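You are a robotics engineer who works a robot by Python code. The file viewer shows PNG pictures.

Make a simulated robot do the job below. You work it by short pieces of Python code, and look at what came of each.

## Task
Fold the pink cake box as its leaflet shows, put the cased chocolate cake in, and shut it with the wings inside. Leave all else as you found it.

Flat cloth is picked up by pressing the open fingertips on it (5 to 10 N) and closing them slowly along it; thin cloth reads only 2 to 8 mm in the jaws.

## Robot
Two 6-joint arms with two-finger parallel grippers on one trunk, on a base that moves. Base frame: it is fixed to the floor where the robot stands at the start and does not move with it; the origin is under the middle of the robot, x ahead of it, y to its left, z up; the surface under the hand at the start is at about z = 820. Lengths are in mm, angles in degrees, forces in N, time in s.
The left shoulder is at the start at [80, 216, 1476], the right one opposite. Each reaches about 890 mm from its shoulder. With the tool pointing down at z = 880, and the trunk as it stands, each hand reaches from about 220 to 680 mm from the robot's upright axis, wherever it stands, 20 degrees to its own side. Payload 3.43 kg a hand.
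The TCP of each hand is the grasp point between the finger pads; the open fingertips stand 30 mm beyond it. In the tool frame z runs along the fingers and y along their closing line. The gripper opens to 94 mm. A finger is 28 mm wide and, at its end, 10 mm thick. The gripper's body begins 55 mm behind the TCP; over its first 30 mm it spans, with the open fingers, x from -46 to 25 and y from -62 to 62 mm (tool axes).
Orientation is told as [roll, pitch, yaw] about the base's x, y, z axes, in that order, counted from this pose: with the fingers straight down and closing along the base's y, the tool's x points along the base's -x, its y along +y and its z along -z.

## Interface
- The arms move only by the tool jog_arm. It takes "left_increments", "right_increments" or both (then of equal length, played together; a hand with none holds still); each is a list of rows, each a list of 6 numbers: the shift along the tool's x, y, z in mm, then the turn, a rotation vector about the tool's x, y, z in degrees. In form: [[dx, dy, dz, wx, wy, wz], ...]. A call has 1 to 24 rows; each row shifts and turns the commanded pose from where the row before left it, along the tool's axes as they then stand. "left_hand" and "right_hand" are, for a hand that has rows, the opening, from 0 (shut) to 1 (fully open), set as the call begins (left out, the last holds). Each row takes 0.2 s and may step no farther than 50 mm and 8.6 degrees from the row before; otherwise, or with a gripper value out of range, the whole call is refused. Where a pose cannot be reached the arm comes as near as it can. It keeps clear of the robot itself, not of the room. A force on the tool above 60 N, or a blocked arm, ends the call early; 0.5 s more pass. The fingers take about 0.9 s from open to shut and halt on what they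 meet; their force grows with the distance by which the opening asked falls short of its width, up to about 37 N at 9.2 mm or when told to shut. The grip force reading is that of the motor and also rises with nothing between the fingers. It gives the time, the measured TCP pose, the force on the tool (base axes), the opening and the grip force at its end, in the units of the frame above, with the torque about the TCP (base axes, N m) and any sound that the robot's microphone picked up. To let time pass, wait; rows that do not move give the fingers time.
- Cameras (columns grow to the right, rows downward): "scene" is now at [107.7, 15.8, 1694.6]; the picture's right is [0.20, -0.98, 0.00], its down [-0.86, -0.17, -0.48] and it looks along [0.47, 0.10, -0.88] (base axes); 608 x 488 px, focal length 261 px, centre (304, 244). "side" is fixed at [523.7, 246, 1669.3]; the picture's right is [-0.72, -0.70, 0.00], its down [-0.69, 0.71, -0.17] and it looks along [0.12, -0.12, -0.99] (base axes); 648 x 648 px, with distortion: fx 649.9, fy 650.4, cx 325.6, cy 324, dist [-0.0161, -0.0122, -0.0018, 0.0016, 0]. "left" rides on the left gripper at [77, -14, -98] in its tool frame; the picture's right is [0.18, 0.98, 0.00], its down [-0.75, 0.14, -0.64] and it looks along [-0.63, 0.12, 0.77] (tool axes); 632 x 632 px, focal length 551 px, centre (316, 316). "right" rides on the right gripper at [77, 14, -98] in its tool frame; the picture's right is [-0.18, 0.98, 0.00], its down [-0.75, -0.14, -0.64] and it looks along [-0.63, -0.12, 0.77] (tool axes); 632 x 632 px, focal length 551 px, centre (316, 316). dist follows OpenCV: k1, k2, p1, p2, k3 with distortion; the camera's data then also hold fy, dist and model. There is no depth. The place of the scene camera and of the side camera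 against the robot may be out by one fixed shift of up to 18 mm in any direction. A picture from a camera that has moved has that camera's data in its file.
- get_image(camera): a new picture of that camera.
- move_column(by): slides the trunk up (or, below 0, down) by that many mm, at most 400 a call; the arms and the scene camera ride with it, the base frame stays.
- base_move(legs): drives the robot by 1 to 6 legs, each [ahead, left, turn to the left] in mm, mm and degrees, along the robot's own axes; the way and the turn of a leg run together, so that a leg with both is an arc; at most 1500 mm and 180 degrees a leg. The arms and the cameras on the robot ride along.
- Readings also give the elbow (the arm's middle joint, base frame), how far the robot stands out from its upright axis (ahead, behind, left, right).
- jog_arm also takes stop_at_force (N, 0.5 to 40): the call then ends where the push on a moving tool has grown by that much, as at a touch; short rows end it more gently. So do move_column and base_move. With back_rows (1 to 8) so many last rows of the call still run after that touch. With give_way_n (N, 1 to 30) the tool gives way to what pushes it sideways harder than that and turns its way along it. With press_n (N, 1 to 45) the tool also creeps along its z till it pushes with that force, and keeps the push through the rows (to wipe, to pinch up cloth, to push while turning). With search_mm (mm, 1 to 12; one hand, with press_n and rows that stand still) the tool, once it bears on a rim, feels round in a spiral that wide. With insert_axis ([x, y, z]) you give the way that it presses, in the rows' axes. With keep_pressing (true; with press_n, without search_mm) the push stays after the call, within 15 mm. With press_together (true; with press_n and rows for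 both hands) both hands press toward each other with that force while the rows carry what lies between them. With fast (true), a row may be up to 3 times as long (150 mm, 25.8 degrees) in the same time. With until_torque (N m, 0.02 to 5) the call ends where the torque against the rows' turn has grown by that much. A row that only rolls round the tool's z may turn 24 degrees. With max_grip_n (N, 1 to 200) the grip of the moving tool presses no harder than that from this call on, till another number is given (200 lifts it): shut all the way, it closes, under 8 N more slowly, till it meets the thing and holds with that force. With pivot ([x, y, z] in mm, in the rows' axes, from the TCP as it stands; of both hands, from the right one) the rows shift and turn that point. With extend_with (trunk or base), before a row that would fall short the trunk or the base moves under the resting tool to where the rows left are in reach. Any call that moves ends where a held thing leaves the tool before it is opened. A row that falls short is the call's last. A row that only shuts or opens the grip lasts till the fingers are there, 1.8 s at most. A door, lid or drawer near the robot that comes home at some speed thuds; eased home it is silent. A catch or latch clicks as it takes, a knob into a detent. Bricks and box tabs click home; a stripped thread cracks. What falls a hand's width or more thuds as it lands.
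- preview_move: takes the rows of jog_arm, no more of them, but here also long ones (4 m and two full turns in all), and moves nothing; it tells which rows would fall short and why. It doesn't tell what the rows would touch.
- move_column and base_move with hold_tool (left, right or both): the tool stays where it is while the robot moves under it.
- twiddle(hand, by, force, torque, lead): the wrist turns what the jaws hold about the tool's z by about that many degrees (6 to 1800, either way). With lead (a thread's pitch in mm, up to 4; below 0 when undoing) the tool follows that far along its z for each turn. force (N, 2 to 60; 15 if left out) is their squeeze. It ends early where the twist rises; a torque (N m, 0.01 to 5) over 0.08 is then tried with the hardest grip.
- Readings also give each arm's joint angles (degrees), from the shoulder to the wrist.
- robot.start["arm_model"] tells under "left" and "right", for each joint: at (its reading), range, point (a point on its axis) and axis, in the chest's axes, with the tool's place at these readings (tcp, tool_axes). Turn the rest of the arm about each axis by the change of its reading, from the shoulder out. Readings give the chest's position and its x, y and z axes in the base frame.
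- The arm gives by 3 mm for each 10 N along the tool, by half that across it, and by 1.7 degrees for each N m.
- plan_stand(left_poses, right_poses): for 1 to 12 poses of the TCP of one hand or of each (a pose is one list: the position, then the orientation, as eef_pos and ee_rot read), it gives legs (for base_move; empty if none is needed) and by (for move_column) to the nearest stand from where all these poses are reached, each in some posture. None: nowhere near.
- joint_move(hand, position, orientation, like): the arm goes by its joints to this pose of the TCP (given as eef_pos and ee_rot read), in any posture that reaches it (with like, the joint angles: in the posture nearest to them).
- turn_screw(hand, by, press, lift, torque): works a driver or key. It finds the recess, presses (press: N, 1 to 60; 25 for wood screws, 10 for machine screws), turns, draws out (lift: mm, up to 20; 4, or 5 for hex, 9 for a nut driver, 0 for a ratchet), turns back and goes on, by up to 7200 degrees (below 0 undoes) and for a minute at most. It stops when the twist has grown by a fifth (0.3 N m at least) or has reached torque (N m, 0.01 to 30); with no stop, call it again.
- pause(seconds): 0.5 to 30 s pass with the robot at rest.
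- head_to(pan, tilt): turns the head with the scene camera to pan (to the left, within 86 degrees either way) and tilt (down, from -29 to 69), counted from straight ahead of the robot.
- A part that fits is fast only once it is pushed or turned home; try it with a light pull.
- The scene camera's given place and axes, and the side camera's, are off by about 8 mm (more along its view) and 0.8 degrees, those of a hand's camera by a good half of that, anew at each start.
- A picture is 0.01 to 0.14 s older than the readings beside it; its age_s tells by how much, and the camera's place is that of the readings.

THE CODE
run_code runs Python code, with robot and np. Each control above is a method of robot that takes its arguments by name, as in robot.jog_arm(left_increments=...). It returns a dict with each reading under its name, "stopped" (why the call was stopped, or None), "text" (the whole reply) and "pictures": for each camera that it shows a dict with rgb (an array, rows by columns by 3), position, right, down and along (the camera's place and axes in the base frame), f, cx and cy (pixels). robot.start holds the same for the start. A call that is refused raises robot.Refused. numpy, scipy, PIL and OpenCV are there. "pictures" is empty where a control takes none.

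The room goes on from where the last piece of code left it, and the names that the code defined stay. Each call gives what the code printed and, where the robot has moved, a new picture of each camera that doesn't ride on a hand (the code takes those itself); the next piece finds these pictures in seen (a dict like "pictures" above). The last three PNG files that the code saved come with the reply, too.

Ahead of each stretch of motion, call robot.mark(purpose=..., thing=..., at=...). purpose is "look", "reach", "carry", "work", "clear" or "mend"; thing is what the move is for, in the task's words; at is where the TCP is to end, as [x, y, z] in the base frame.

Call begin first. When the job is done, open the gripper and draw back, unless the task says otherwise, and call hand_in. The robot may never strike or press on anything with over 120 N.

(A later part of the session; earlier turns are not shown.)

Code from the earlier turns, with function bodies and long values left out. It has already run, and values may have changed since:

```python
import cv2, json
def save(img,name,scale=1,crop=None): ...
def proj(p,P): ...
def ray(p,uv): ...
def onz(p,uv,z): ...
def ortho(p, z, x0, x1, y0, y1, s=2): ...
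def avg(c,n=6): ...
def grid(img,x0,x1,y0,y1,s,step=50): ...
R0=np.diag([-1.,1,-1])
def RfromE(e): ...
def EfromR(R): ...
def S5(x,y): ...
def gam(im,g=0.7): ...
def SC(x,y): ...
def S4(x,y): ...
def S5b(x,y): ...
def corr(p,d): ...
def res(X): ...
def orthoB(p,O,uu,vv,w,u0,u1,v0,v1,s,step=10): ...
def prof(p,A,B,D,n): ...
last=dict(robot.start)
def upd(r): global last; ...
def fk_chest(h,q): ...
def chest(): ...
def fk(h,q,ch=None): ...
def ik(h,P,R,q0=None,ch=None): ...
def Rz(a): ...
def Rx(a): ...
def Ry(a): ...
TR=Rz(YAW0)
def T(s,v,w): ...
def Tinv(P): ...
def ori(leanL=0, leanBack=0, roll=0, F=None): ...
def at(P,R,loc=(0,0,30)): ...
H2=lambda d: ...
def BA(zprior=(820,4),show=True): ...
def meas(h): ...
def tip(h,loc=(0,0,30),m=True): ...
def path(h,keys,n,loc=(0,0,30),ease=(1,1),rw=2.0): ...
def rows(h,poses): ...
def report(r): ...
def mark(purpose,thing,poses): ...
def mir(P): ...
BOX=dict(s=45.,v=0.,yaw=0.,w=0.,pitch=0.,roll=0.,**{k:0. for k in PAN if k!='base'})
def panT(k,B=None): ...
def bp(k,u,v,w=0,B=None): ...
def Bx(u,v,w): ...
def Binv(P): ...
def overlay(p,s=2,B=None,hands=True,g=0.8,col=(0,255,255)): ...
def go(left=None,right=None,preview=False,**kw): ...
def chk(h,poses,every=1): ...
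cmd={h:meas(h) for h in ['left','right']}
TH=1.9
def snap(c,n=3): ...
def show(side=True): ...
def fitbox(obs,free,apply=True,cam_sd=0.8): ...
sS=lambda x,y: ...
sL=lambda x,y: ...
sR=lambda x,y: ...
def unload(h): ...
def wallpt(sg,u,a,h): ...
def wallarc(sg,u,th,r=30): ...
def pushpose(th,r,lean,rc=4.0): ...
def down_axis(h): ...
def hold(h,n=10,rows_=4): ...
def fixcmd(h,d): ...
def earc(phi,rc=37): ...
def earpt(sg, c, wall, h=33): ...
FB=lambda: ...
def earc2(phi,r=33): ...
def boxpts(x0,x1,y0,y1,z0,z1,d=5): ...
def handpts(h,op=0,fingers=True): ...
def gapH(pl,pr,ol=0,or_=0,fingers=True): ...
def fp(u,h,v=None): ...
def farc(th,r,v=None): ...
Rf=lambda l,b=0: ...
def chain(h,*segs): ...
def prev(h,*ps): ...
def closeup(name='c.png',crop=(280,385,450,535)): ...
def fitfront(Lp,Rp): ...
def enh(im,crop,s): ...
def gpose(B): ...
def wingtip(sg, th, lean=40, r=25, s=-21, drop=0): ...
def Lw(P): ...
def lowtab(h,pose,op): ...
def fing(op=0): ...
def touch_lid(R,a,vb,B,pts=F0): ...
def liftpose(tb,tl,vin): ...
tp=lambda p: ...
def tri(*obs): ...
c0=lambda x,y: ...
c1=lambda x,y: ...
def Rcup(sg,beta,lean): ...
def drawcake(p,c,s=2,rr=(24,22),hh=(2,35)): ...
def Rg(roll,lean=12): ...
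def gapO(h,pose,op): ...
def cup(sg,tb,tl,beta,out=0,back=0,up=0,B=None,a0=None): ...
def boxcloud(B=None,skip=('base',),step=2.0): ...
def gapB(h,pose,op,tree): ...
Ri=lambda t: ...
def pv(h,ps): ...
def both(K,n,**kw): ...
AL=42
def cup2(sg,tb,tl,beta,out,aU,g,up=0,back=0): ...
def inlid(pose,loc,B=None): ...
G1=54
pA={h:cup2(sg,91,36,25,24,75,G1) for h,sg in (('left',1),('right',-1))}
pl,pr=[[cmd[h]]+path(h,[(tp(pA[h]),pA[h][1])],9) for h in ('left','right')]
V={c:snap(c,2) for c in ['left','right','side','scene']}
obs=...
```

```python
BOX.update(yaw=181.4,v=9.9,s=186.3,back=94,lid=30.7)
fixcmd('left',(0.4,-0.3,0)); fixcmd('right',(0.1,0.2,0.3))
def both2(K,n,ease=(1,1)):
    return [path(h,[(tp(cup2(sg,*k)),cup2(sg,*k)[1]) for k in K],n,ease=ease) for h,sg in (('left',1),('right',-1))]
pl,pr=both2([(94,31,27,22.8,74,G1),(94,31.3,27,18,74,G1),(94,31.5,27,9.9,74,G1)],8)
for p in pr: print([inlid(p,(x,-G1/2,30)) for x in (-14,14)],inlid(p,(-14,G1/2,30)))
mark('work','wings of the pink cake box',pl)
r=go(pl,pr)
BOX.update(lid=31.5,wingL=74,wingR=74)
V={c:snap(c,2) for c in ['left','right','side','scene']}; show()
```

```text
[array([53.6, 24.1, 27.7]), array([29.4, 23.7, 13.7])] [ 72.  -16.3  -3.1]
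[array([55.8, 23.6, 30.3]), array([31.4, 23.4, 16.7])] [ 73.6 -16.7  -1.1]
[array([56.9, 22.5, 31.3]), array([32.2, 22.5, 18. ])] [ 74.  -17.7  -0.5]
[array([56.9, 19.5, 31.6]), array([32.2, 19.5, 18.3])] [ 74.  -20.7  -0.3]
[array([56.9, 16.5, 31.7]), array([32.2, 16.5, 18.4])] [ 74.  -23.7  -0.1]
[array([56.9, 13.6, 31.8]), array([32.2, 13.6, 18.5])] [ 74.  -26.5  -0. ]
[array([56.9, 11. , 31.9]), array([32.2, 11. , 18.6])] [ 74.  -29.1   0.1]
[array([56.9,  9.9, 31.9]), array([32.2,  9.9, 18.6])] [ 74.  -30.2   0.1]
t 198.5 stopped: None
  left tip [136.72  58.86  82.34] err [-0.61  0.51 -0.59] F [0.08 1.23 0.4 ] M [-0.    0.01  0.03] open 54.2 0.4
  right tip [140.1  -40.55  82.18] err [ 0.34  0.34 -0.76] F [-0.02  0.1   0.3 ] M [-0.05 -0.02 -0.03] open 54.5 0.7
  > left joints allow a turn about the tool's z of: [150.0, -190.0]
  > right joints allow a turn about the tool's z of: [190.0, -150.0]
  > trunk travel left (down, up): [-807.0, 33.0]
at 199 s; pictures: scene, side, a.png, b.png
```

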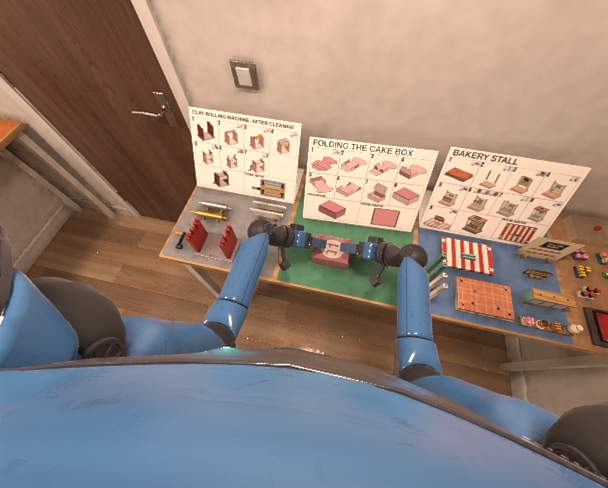

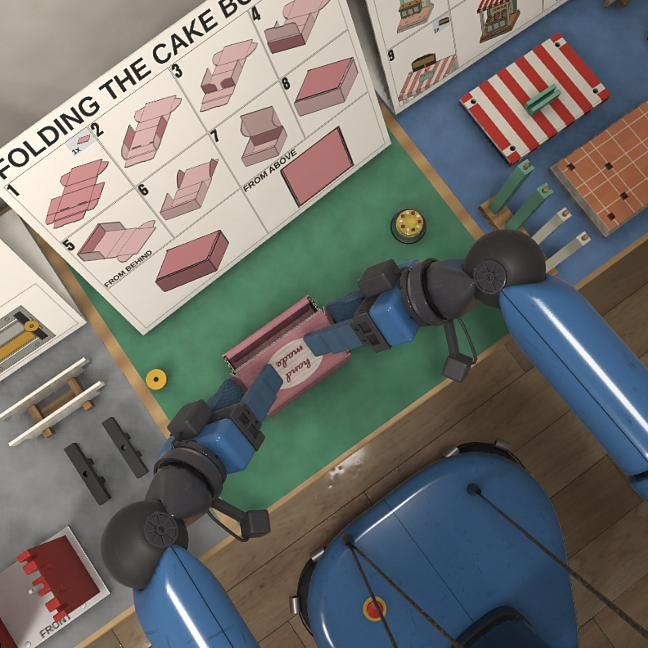

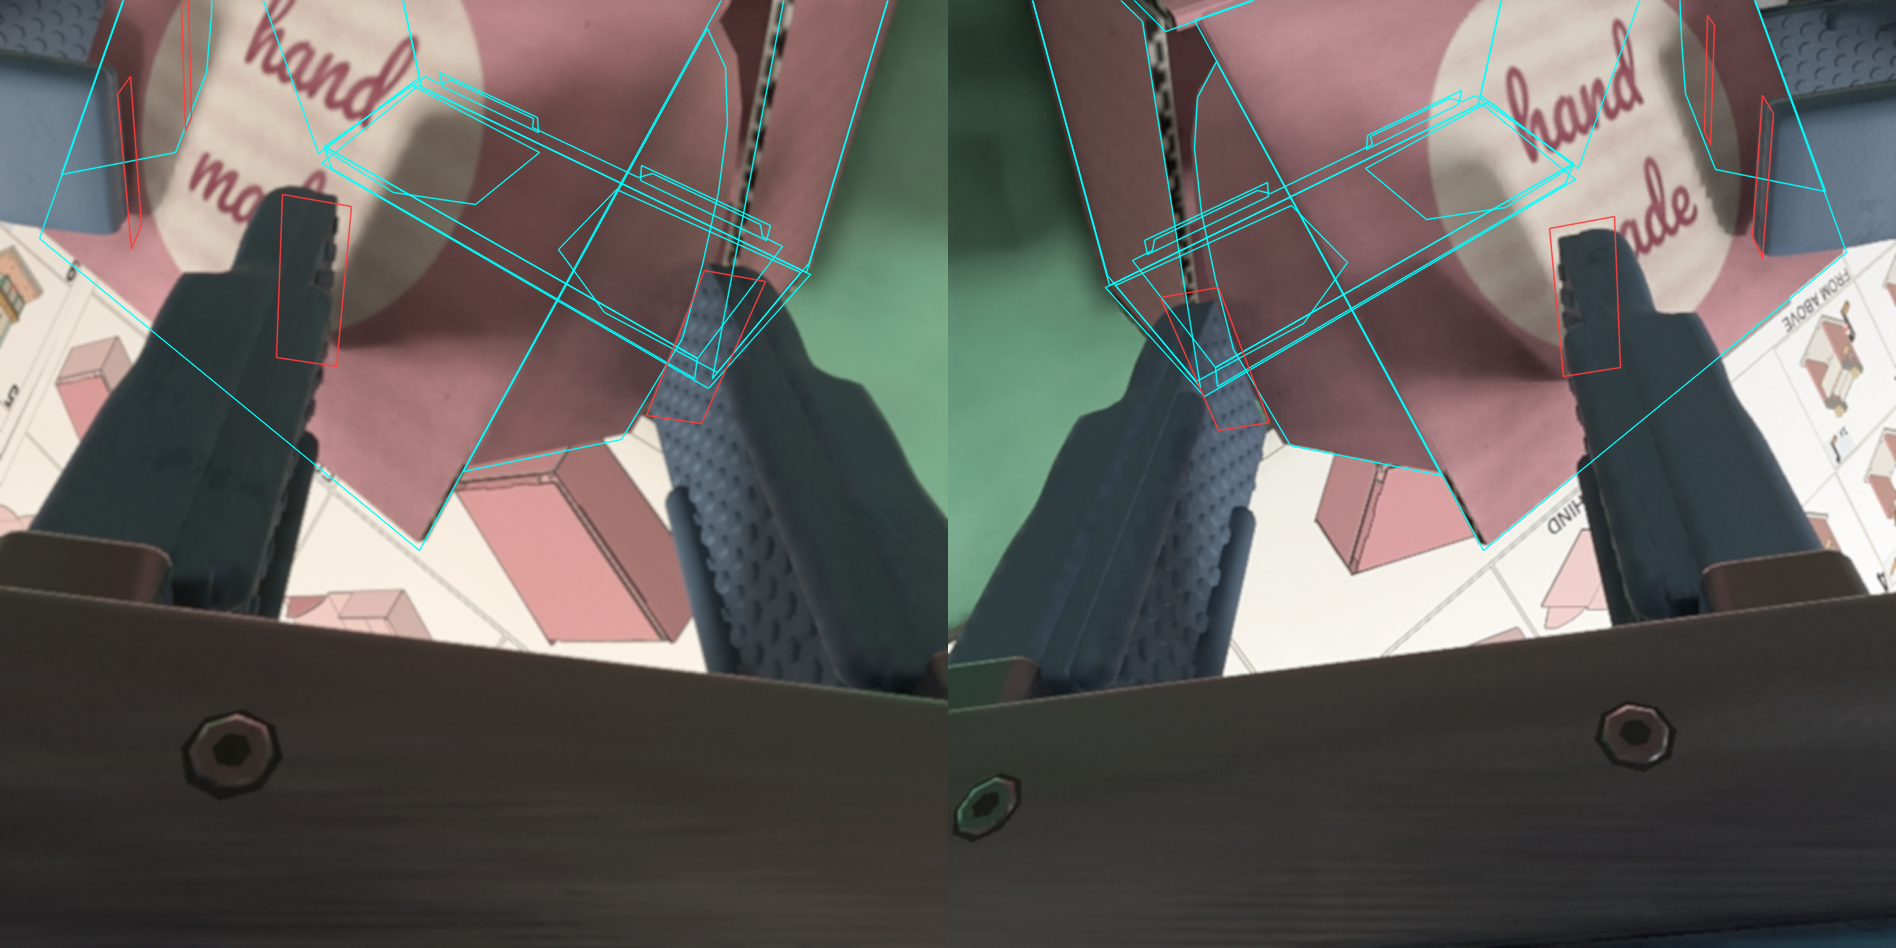

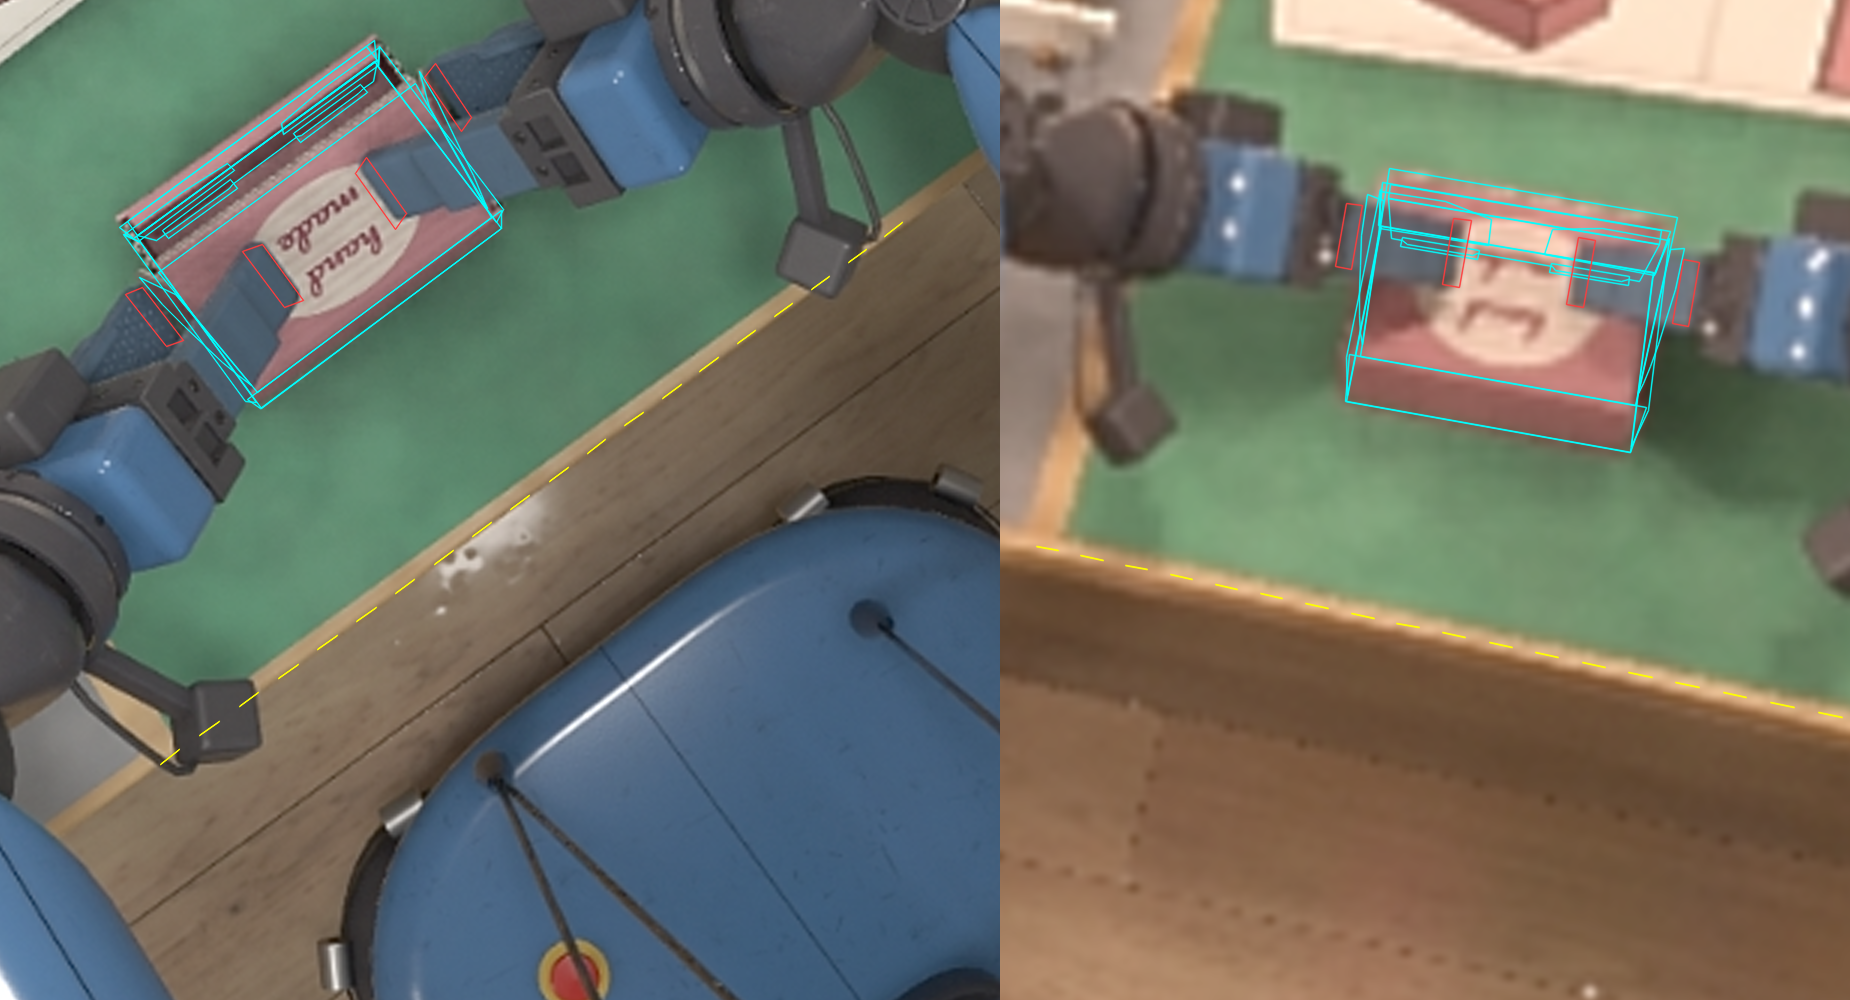

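```python
G2=26
r=go([cmd['left']]*3,[cmd['right']]*3,left_hand=25.8/94,right_hand=25.8/94)
BOX.update(lid=38.3,wingL=91,wingR=91)
V={c:snap(c,2) for c in ['left','right','side','scene']}; show()
for h,sg in (('left',1),('right',-1)):
    g=last[h+'_opening']; print(h,'lower',[inlid(meas(h),(x,sg*g/2,30)) for x in (-14,14)],'upper',[inlid(meas(h),(x,-sg*g/2,30)) for x in (-14,14)])
```

```text
t 200.2 stopped: None
  left tip [137.54  60.41  82.18] err [ 0.21  2.06 -0.76] F [-0.06  4.26  0.  ] M [0.08 0.03 0.08] open 26.7 1.8
  right tip [140.31 -41.07  83.88] err [ 0.56 -0.18  0.94] F [ 0.21 -5.04  0.  ] M [-0.12 -0.02 -0.07] open 25.9 1.7
  > left_mean force: [0.64, 3.0, 0.17]
  > right_mean force: [-0.67, -2.8, 0.06]
  > left joints allow a turn about the tool's z of: [150.0, -190.0]
  > right joints allow a turn about the tool's z of: [190.0, -150.0]
  > trunk travel left (down, up): [-807.0, 33.0]
left lower [array([63.5,  1.9, 16.2]), array([37.3,  1.9,  6.3])] upper [array([ 69.7, -18.1,  -0.4]), array([ 43.5, -18.1, -10.3])]
right lower [array([65. , -0.3, 15. ]), array([38.8, -0.3,  5.2])] upper [array([ 71.1, -19.6,  -1.1]), array([ 44.9, -19.6, -11. ])]
at 200 s; pictures: scene, side, a.png, b.png
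```

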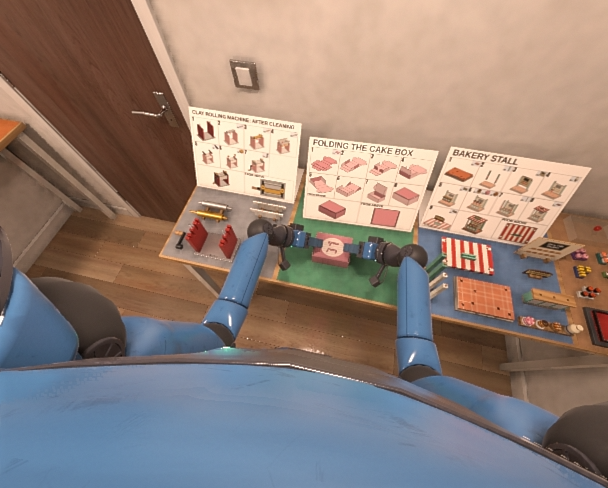

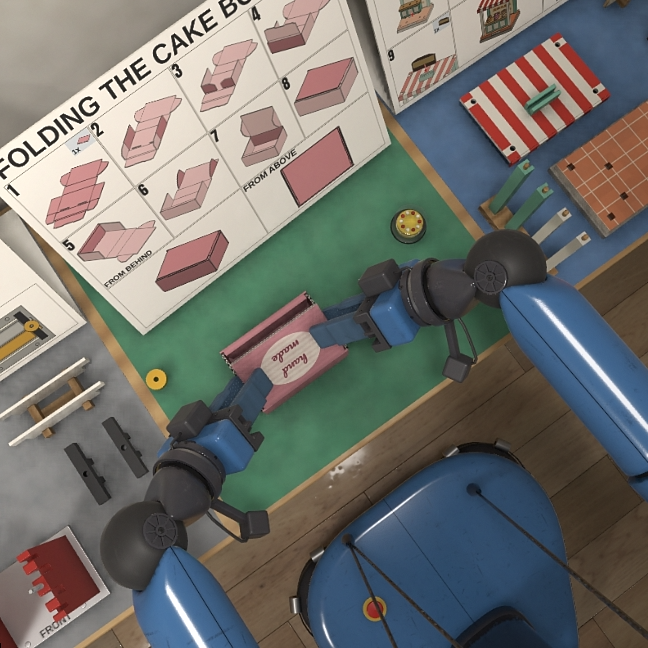

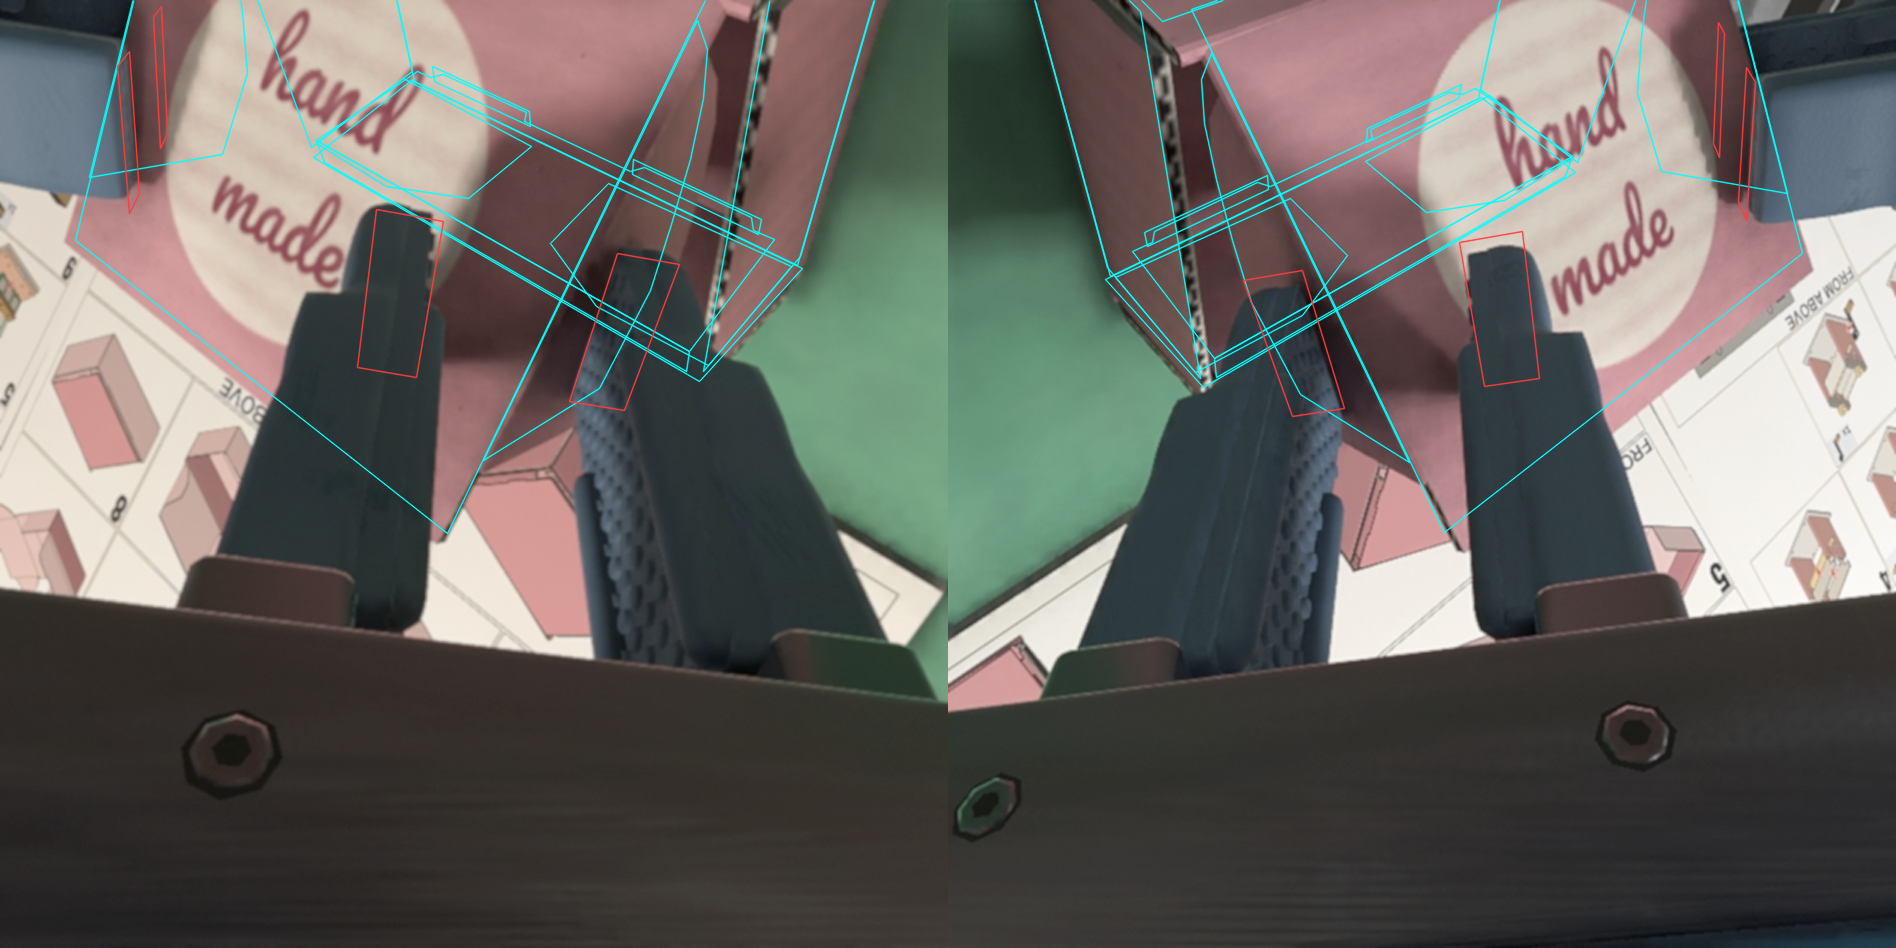

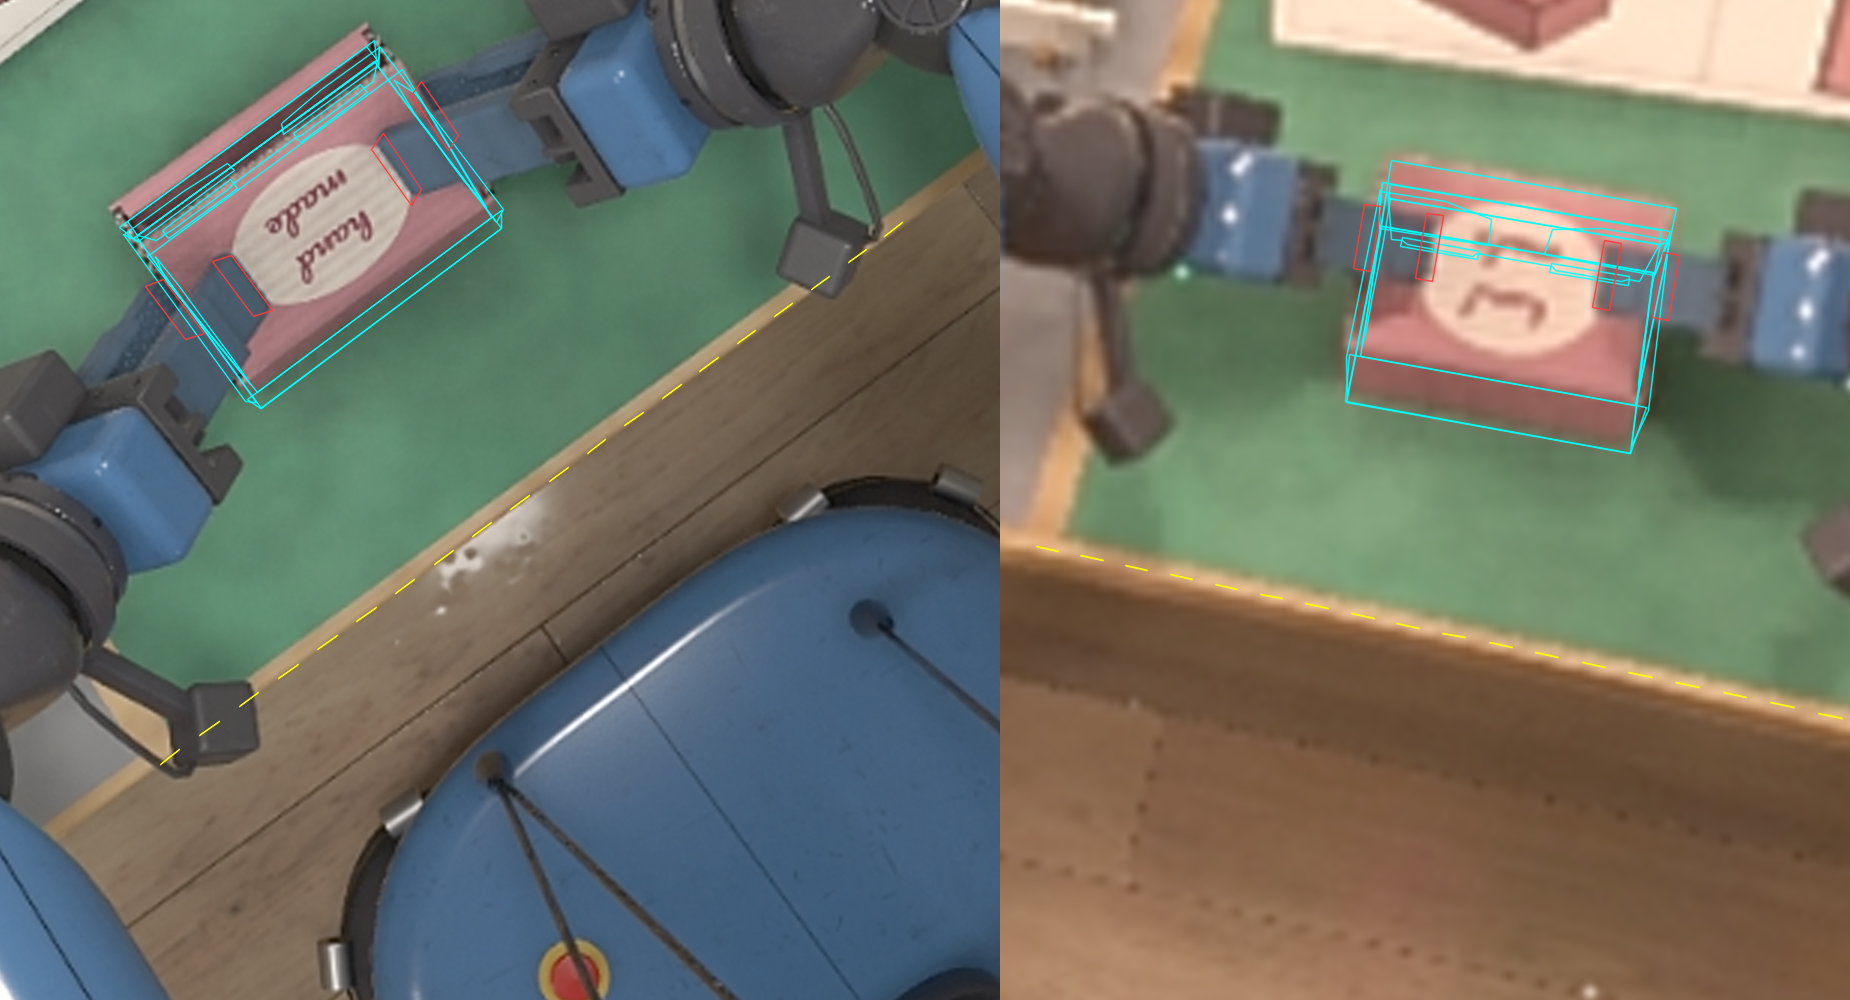

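```python
BOX.update(s=192,lid=33)
obs=[(V['side'],'front',(-44.5,-65.5,-1.1),sS(110,209)),(V['side'],'front',(-44.5,65.5,-1.1),sS(366,22)),
(V['left'],'lid',(222.5,-59.6),sL(442,542)),(V['left'],'back',(132.7,-64.5,0),sL(751,17)),(V['left'],'wingR',(207.6,-59.8),sL(478,474)),
(V['right'],'lid',(222.5,59.6),sR(1461,552)),(V['right'],'lid',(222.5,-59.6,-1),sR(1812,267)),(V['right'],'back',(132.7,64.5,0),sR(1181,61)),(V['right'],'wingL',(207.6,59.8),sR(1422,483)),(V['right'],'base',(-3.25,65.5,-1),sR(1112,292)),(V['left'],'base',(-3.25,-65.5,-1),sL(797,282))]
fitbox(obs,['s','v','yaw','back','lid','pitch'],cam_sd=1.5,apply=False)
fitbox(obs,['s','v','yaw','back','lid'],cam_sd=1.5)
for h,sg in (('left',1),('right',-1)):
    g=last[h+'_opening']; print(h,'lower',[inlid(meas(h),(x,sg*g/2,30)) for x in (-14,14)],'upper',[inlid(meas(h),(x,-sg*g/2,30)) for x in (-14,14)])
BOX.update(wingL=88,wingR=88); show()
```

```text
{'s': 193.0, 'v': 9.7, 'yaw': 181.0, 'back': 92.1, 'lid': 37.8, 'pitch': -0.1} cam [-0.18  0.92 -0.13  1.07 -0.13  0.9  -0.78 -0.73 -1.15] res [-0.2 -0.2 -0.1  0.7 -0.7  1.9 -0.8  0.4  1.  -1.  -1.3 -0.6  0.3  3.1 -0.7 -0.5  1.1 -0.4  0.7  3.8  1.6 -1.1]
{'s': 193.0, 'v': 9.7, 'yaw': 181.0, 'back': 92.2, 'lid': 37.6} cam [-0.24  0.93 -0.14  1.12 -0.13  0.81 -0.74 -0.73 -1.24] res [-0.2 -0.2 -0.1  0.7 -0.7  1.9 -0.7  0.4  1.  -1.  -1.3 -0.6  0.3  3.1 -0.8 -0.5  1.1 -0.4  0.8  3.8  1.5 -1.1]
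left lower [array([59. ,  2. , 14.6]), array([33.2,  1.8,  3.6])] upper [array([ 66. , -18. ,  -1.7]), array([ 40.3, -18.2, -12.6])]
right lower [array([61.1, -0.4, 14.1]), array([35.4, -0.2,  3.2])] upper [array([ 67.8, -19.7,  -1.9]), array([ 42. , -19.5, -12.8])]
at 200 s; pictures: a.png, b.png
```

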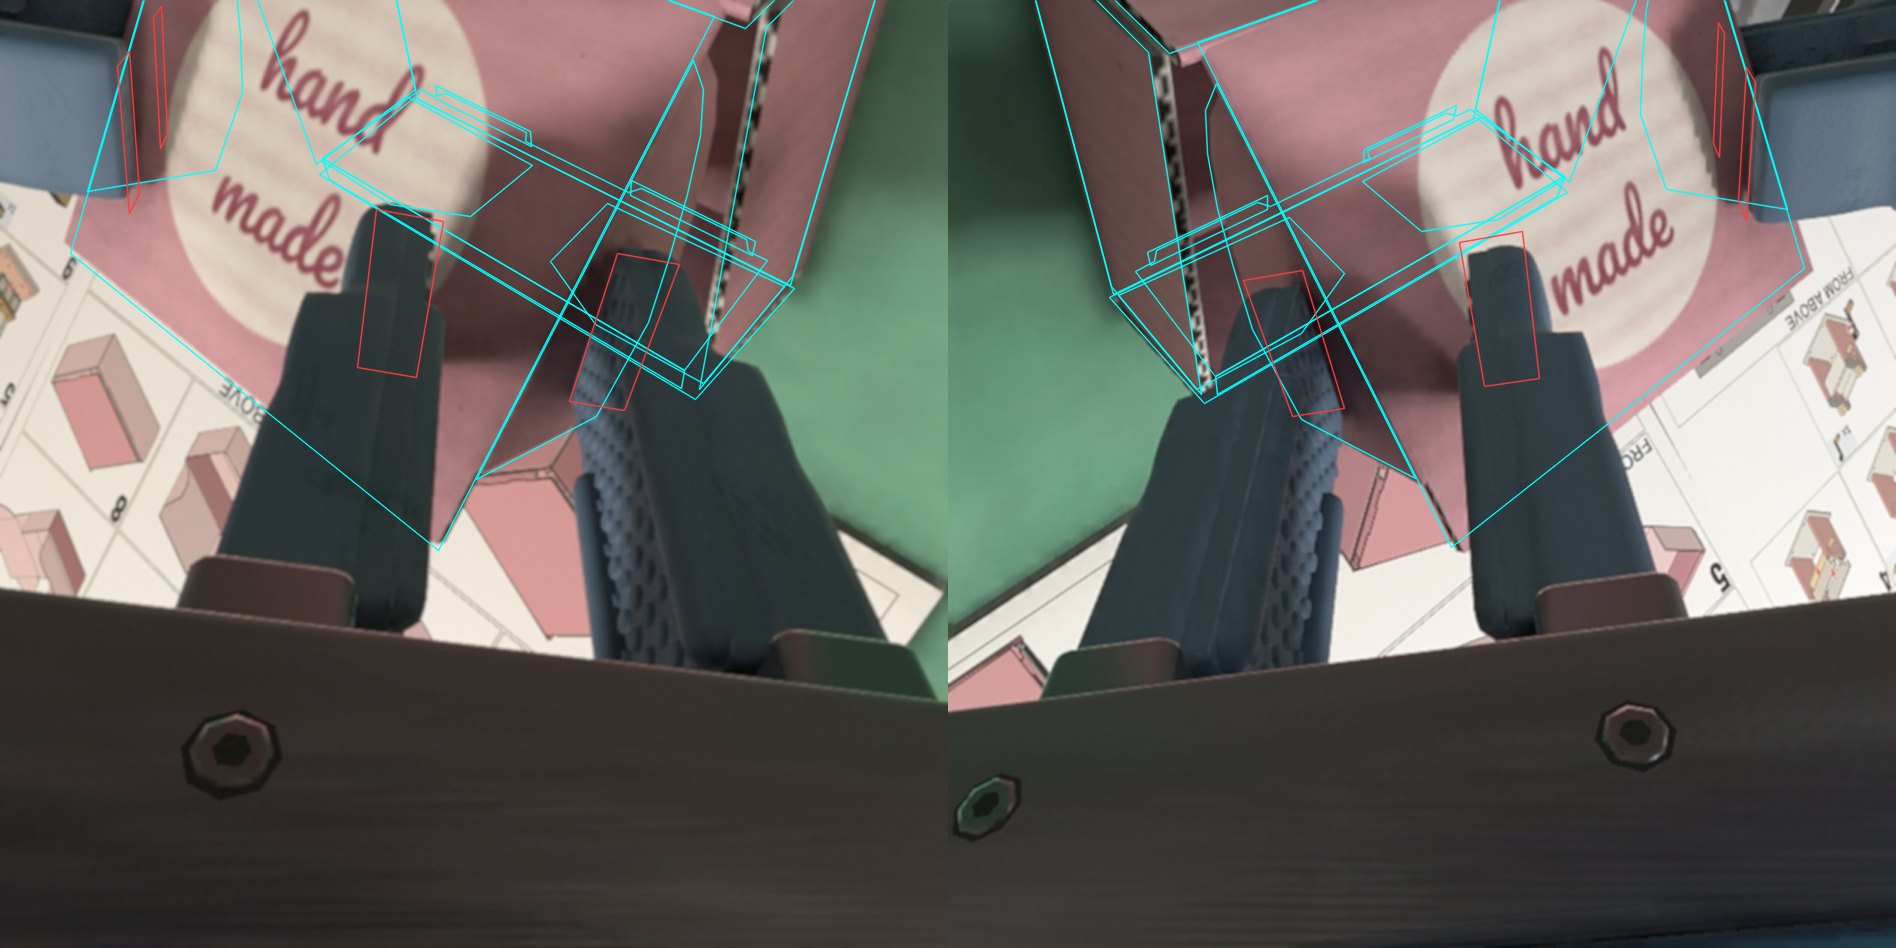

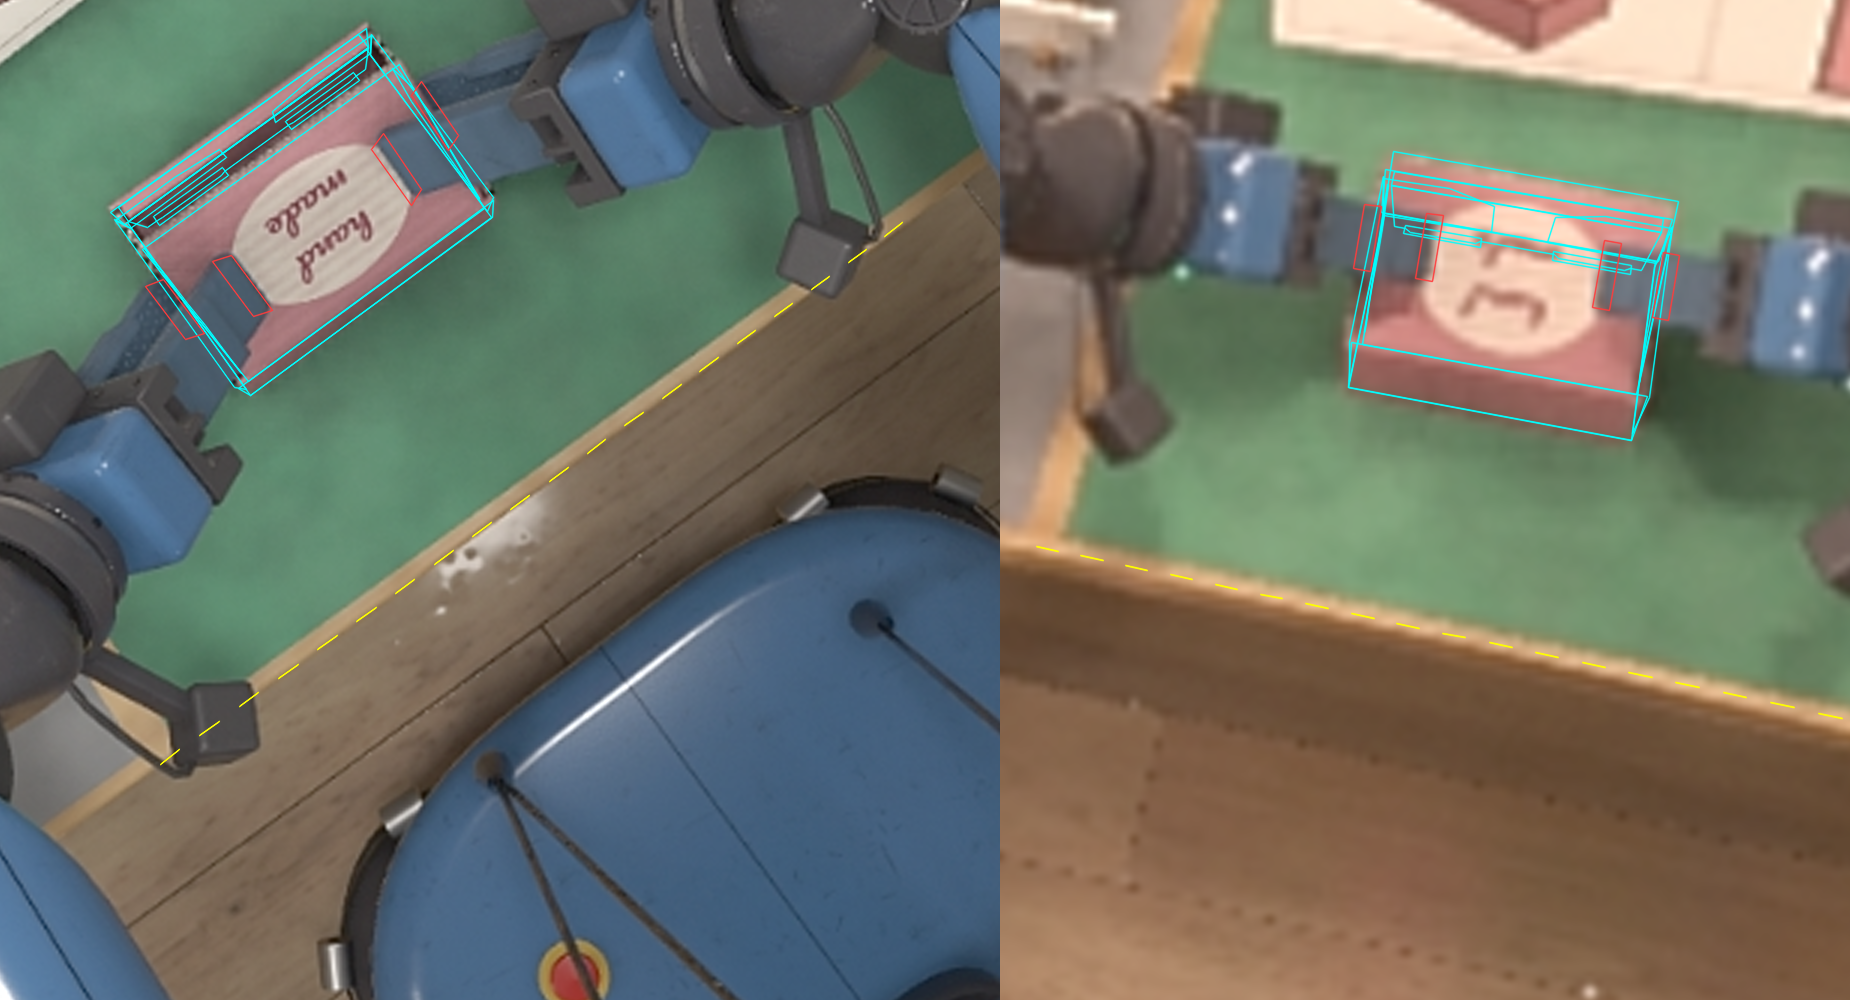

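```python
B0=dict(BOX); C0=dict(cmd)
def follow(h,tl,out=0,fw=0,up=0):
    sg=1 if h=='left' else -1
    Ra,ta=panT('lid',B0); Rb,tb=panT('lid',dict(B0,lid=tl)); D=Rb@Ra.T
    P,R=C0[h]; F=TR@Rz(B0['yaw']-180)
    return D@(P-ta)+tb+F@np.array([fw,sg*out,up]),D@R
K=[(42,-0.7,0.2,0.1),(50,-0.8,0.6,0.3),(59,-0.8,1.0,0.3),(67,-0.8,1.3,0.3)]
pl,pr=[path(h,[(tp(follow(h,*k)),follow(h,*k)[1]) for k in K],11) for h in ('left','right')]
go(pl,pr,preview=True); print(gapO('right',pr[-1],26))
mark('work','lid and wings of the pink cake box',pl)
r=go(pl,pr)
BOX.update(lid=66,back=93.2)
V={c:snap(c,2) for c in ['left','right','side','scene']}; show()
save(np.hstack([cv2.resize(gam(V[h]['rgb'][:440],0.6),None,fx=1.5,fy=1.5,interpolation=cv2.INTER_CUBIC) for h in ('left','right')]),'c.png')
```

```text
left_increments 11 max 3.7 3.2
right_increments 11 max 3.7 3.2
every row is in reach
99
t 203.1 stopped: None
  left tip [153.7   59.16  61.94] err [ 0.43  1.33 -0.53] F [-1.08  5.9   0.4 ] M [ 0.16  0.02 -0.06] open 26.2 1.6
  right tip [155.65 -42.01  61.91] err [ 0.07 -2.2  -0.22] F [-0.76 -6.44  0.  ] M [-0.18  0.01  0.05] open 25.9 1.9
  > left joints allow a turn about the tool's z of: [170.0, -170.0]
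  > right joints allow a turn about the tool's z of: [170.0, -160.0]
  > trunk travel left (down, up): [-807.0, 33.0]
at 203 s; pictures: scene, side, a.png, b.png, c.png
```

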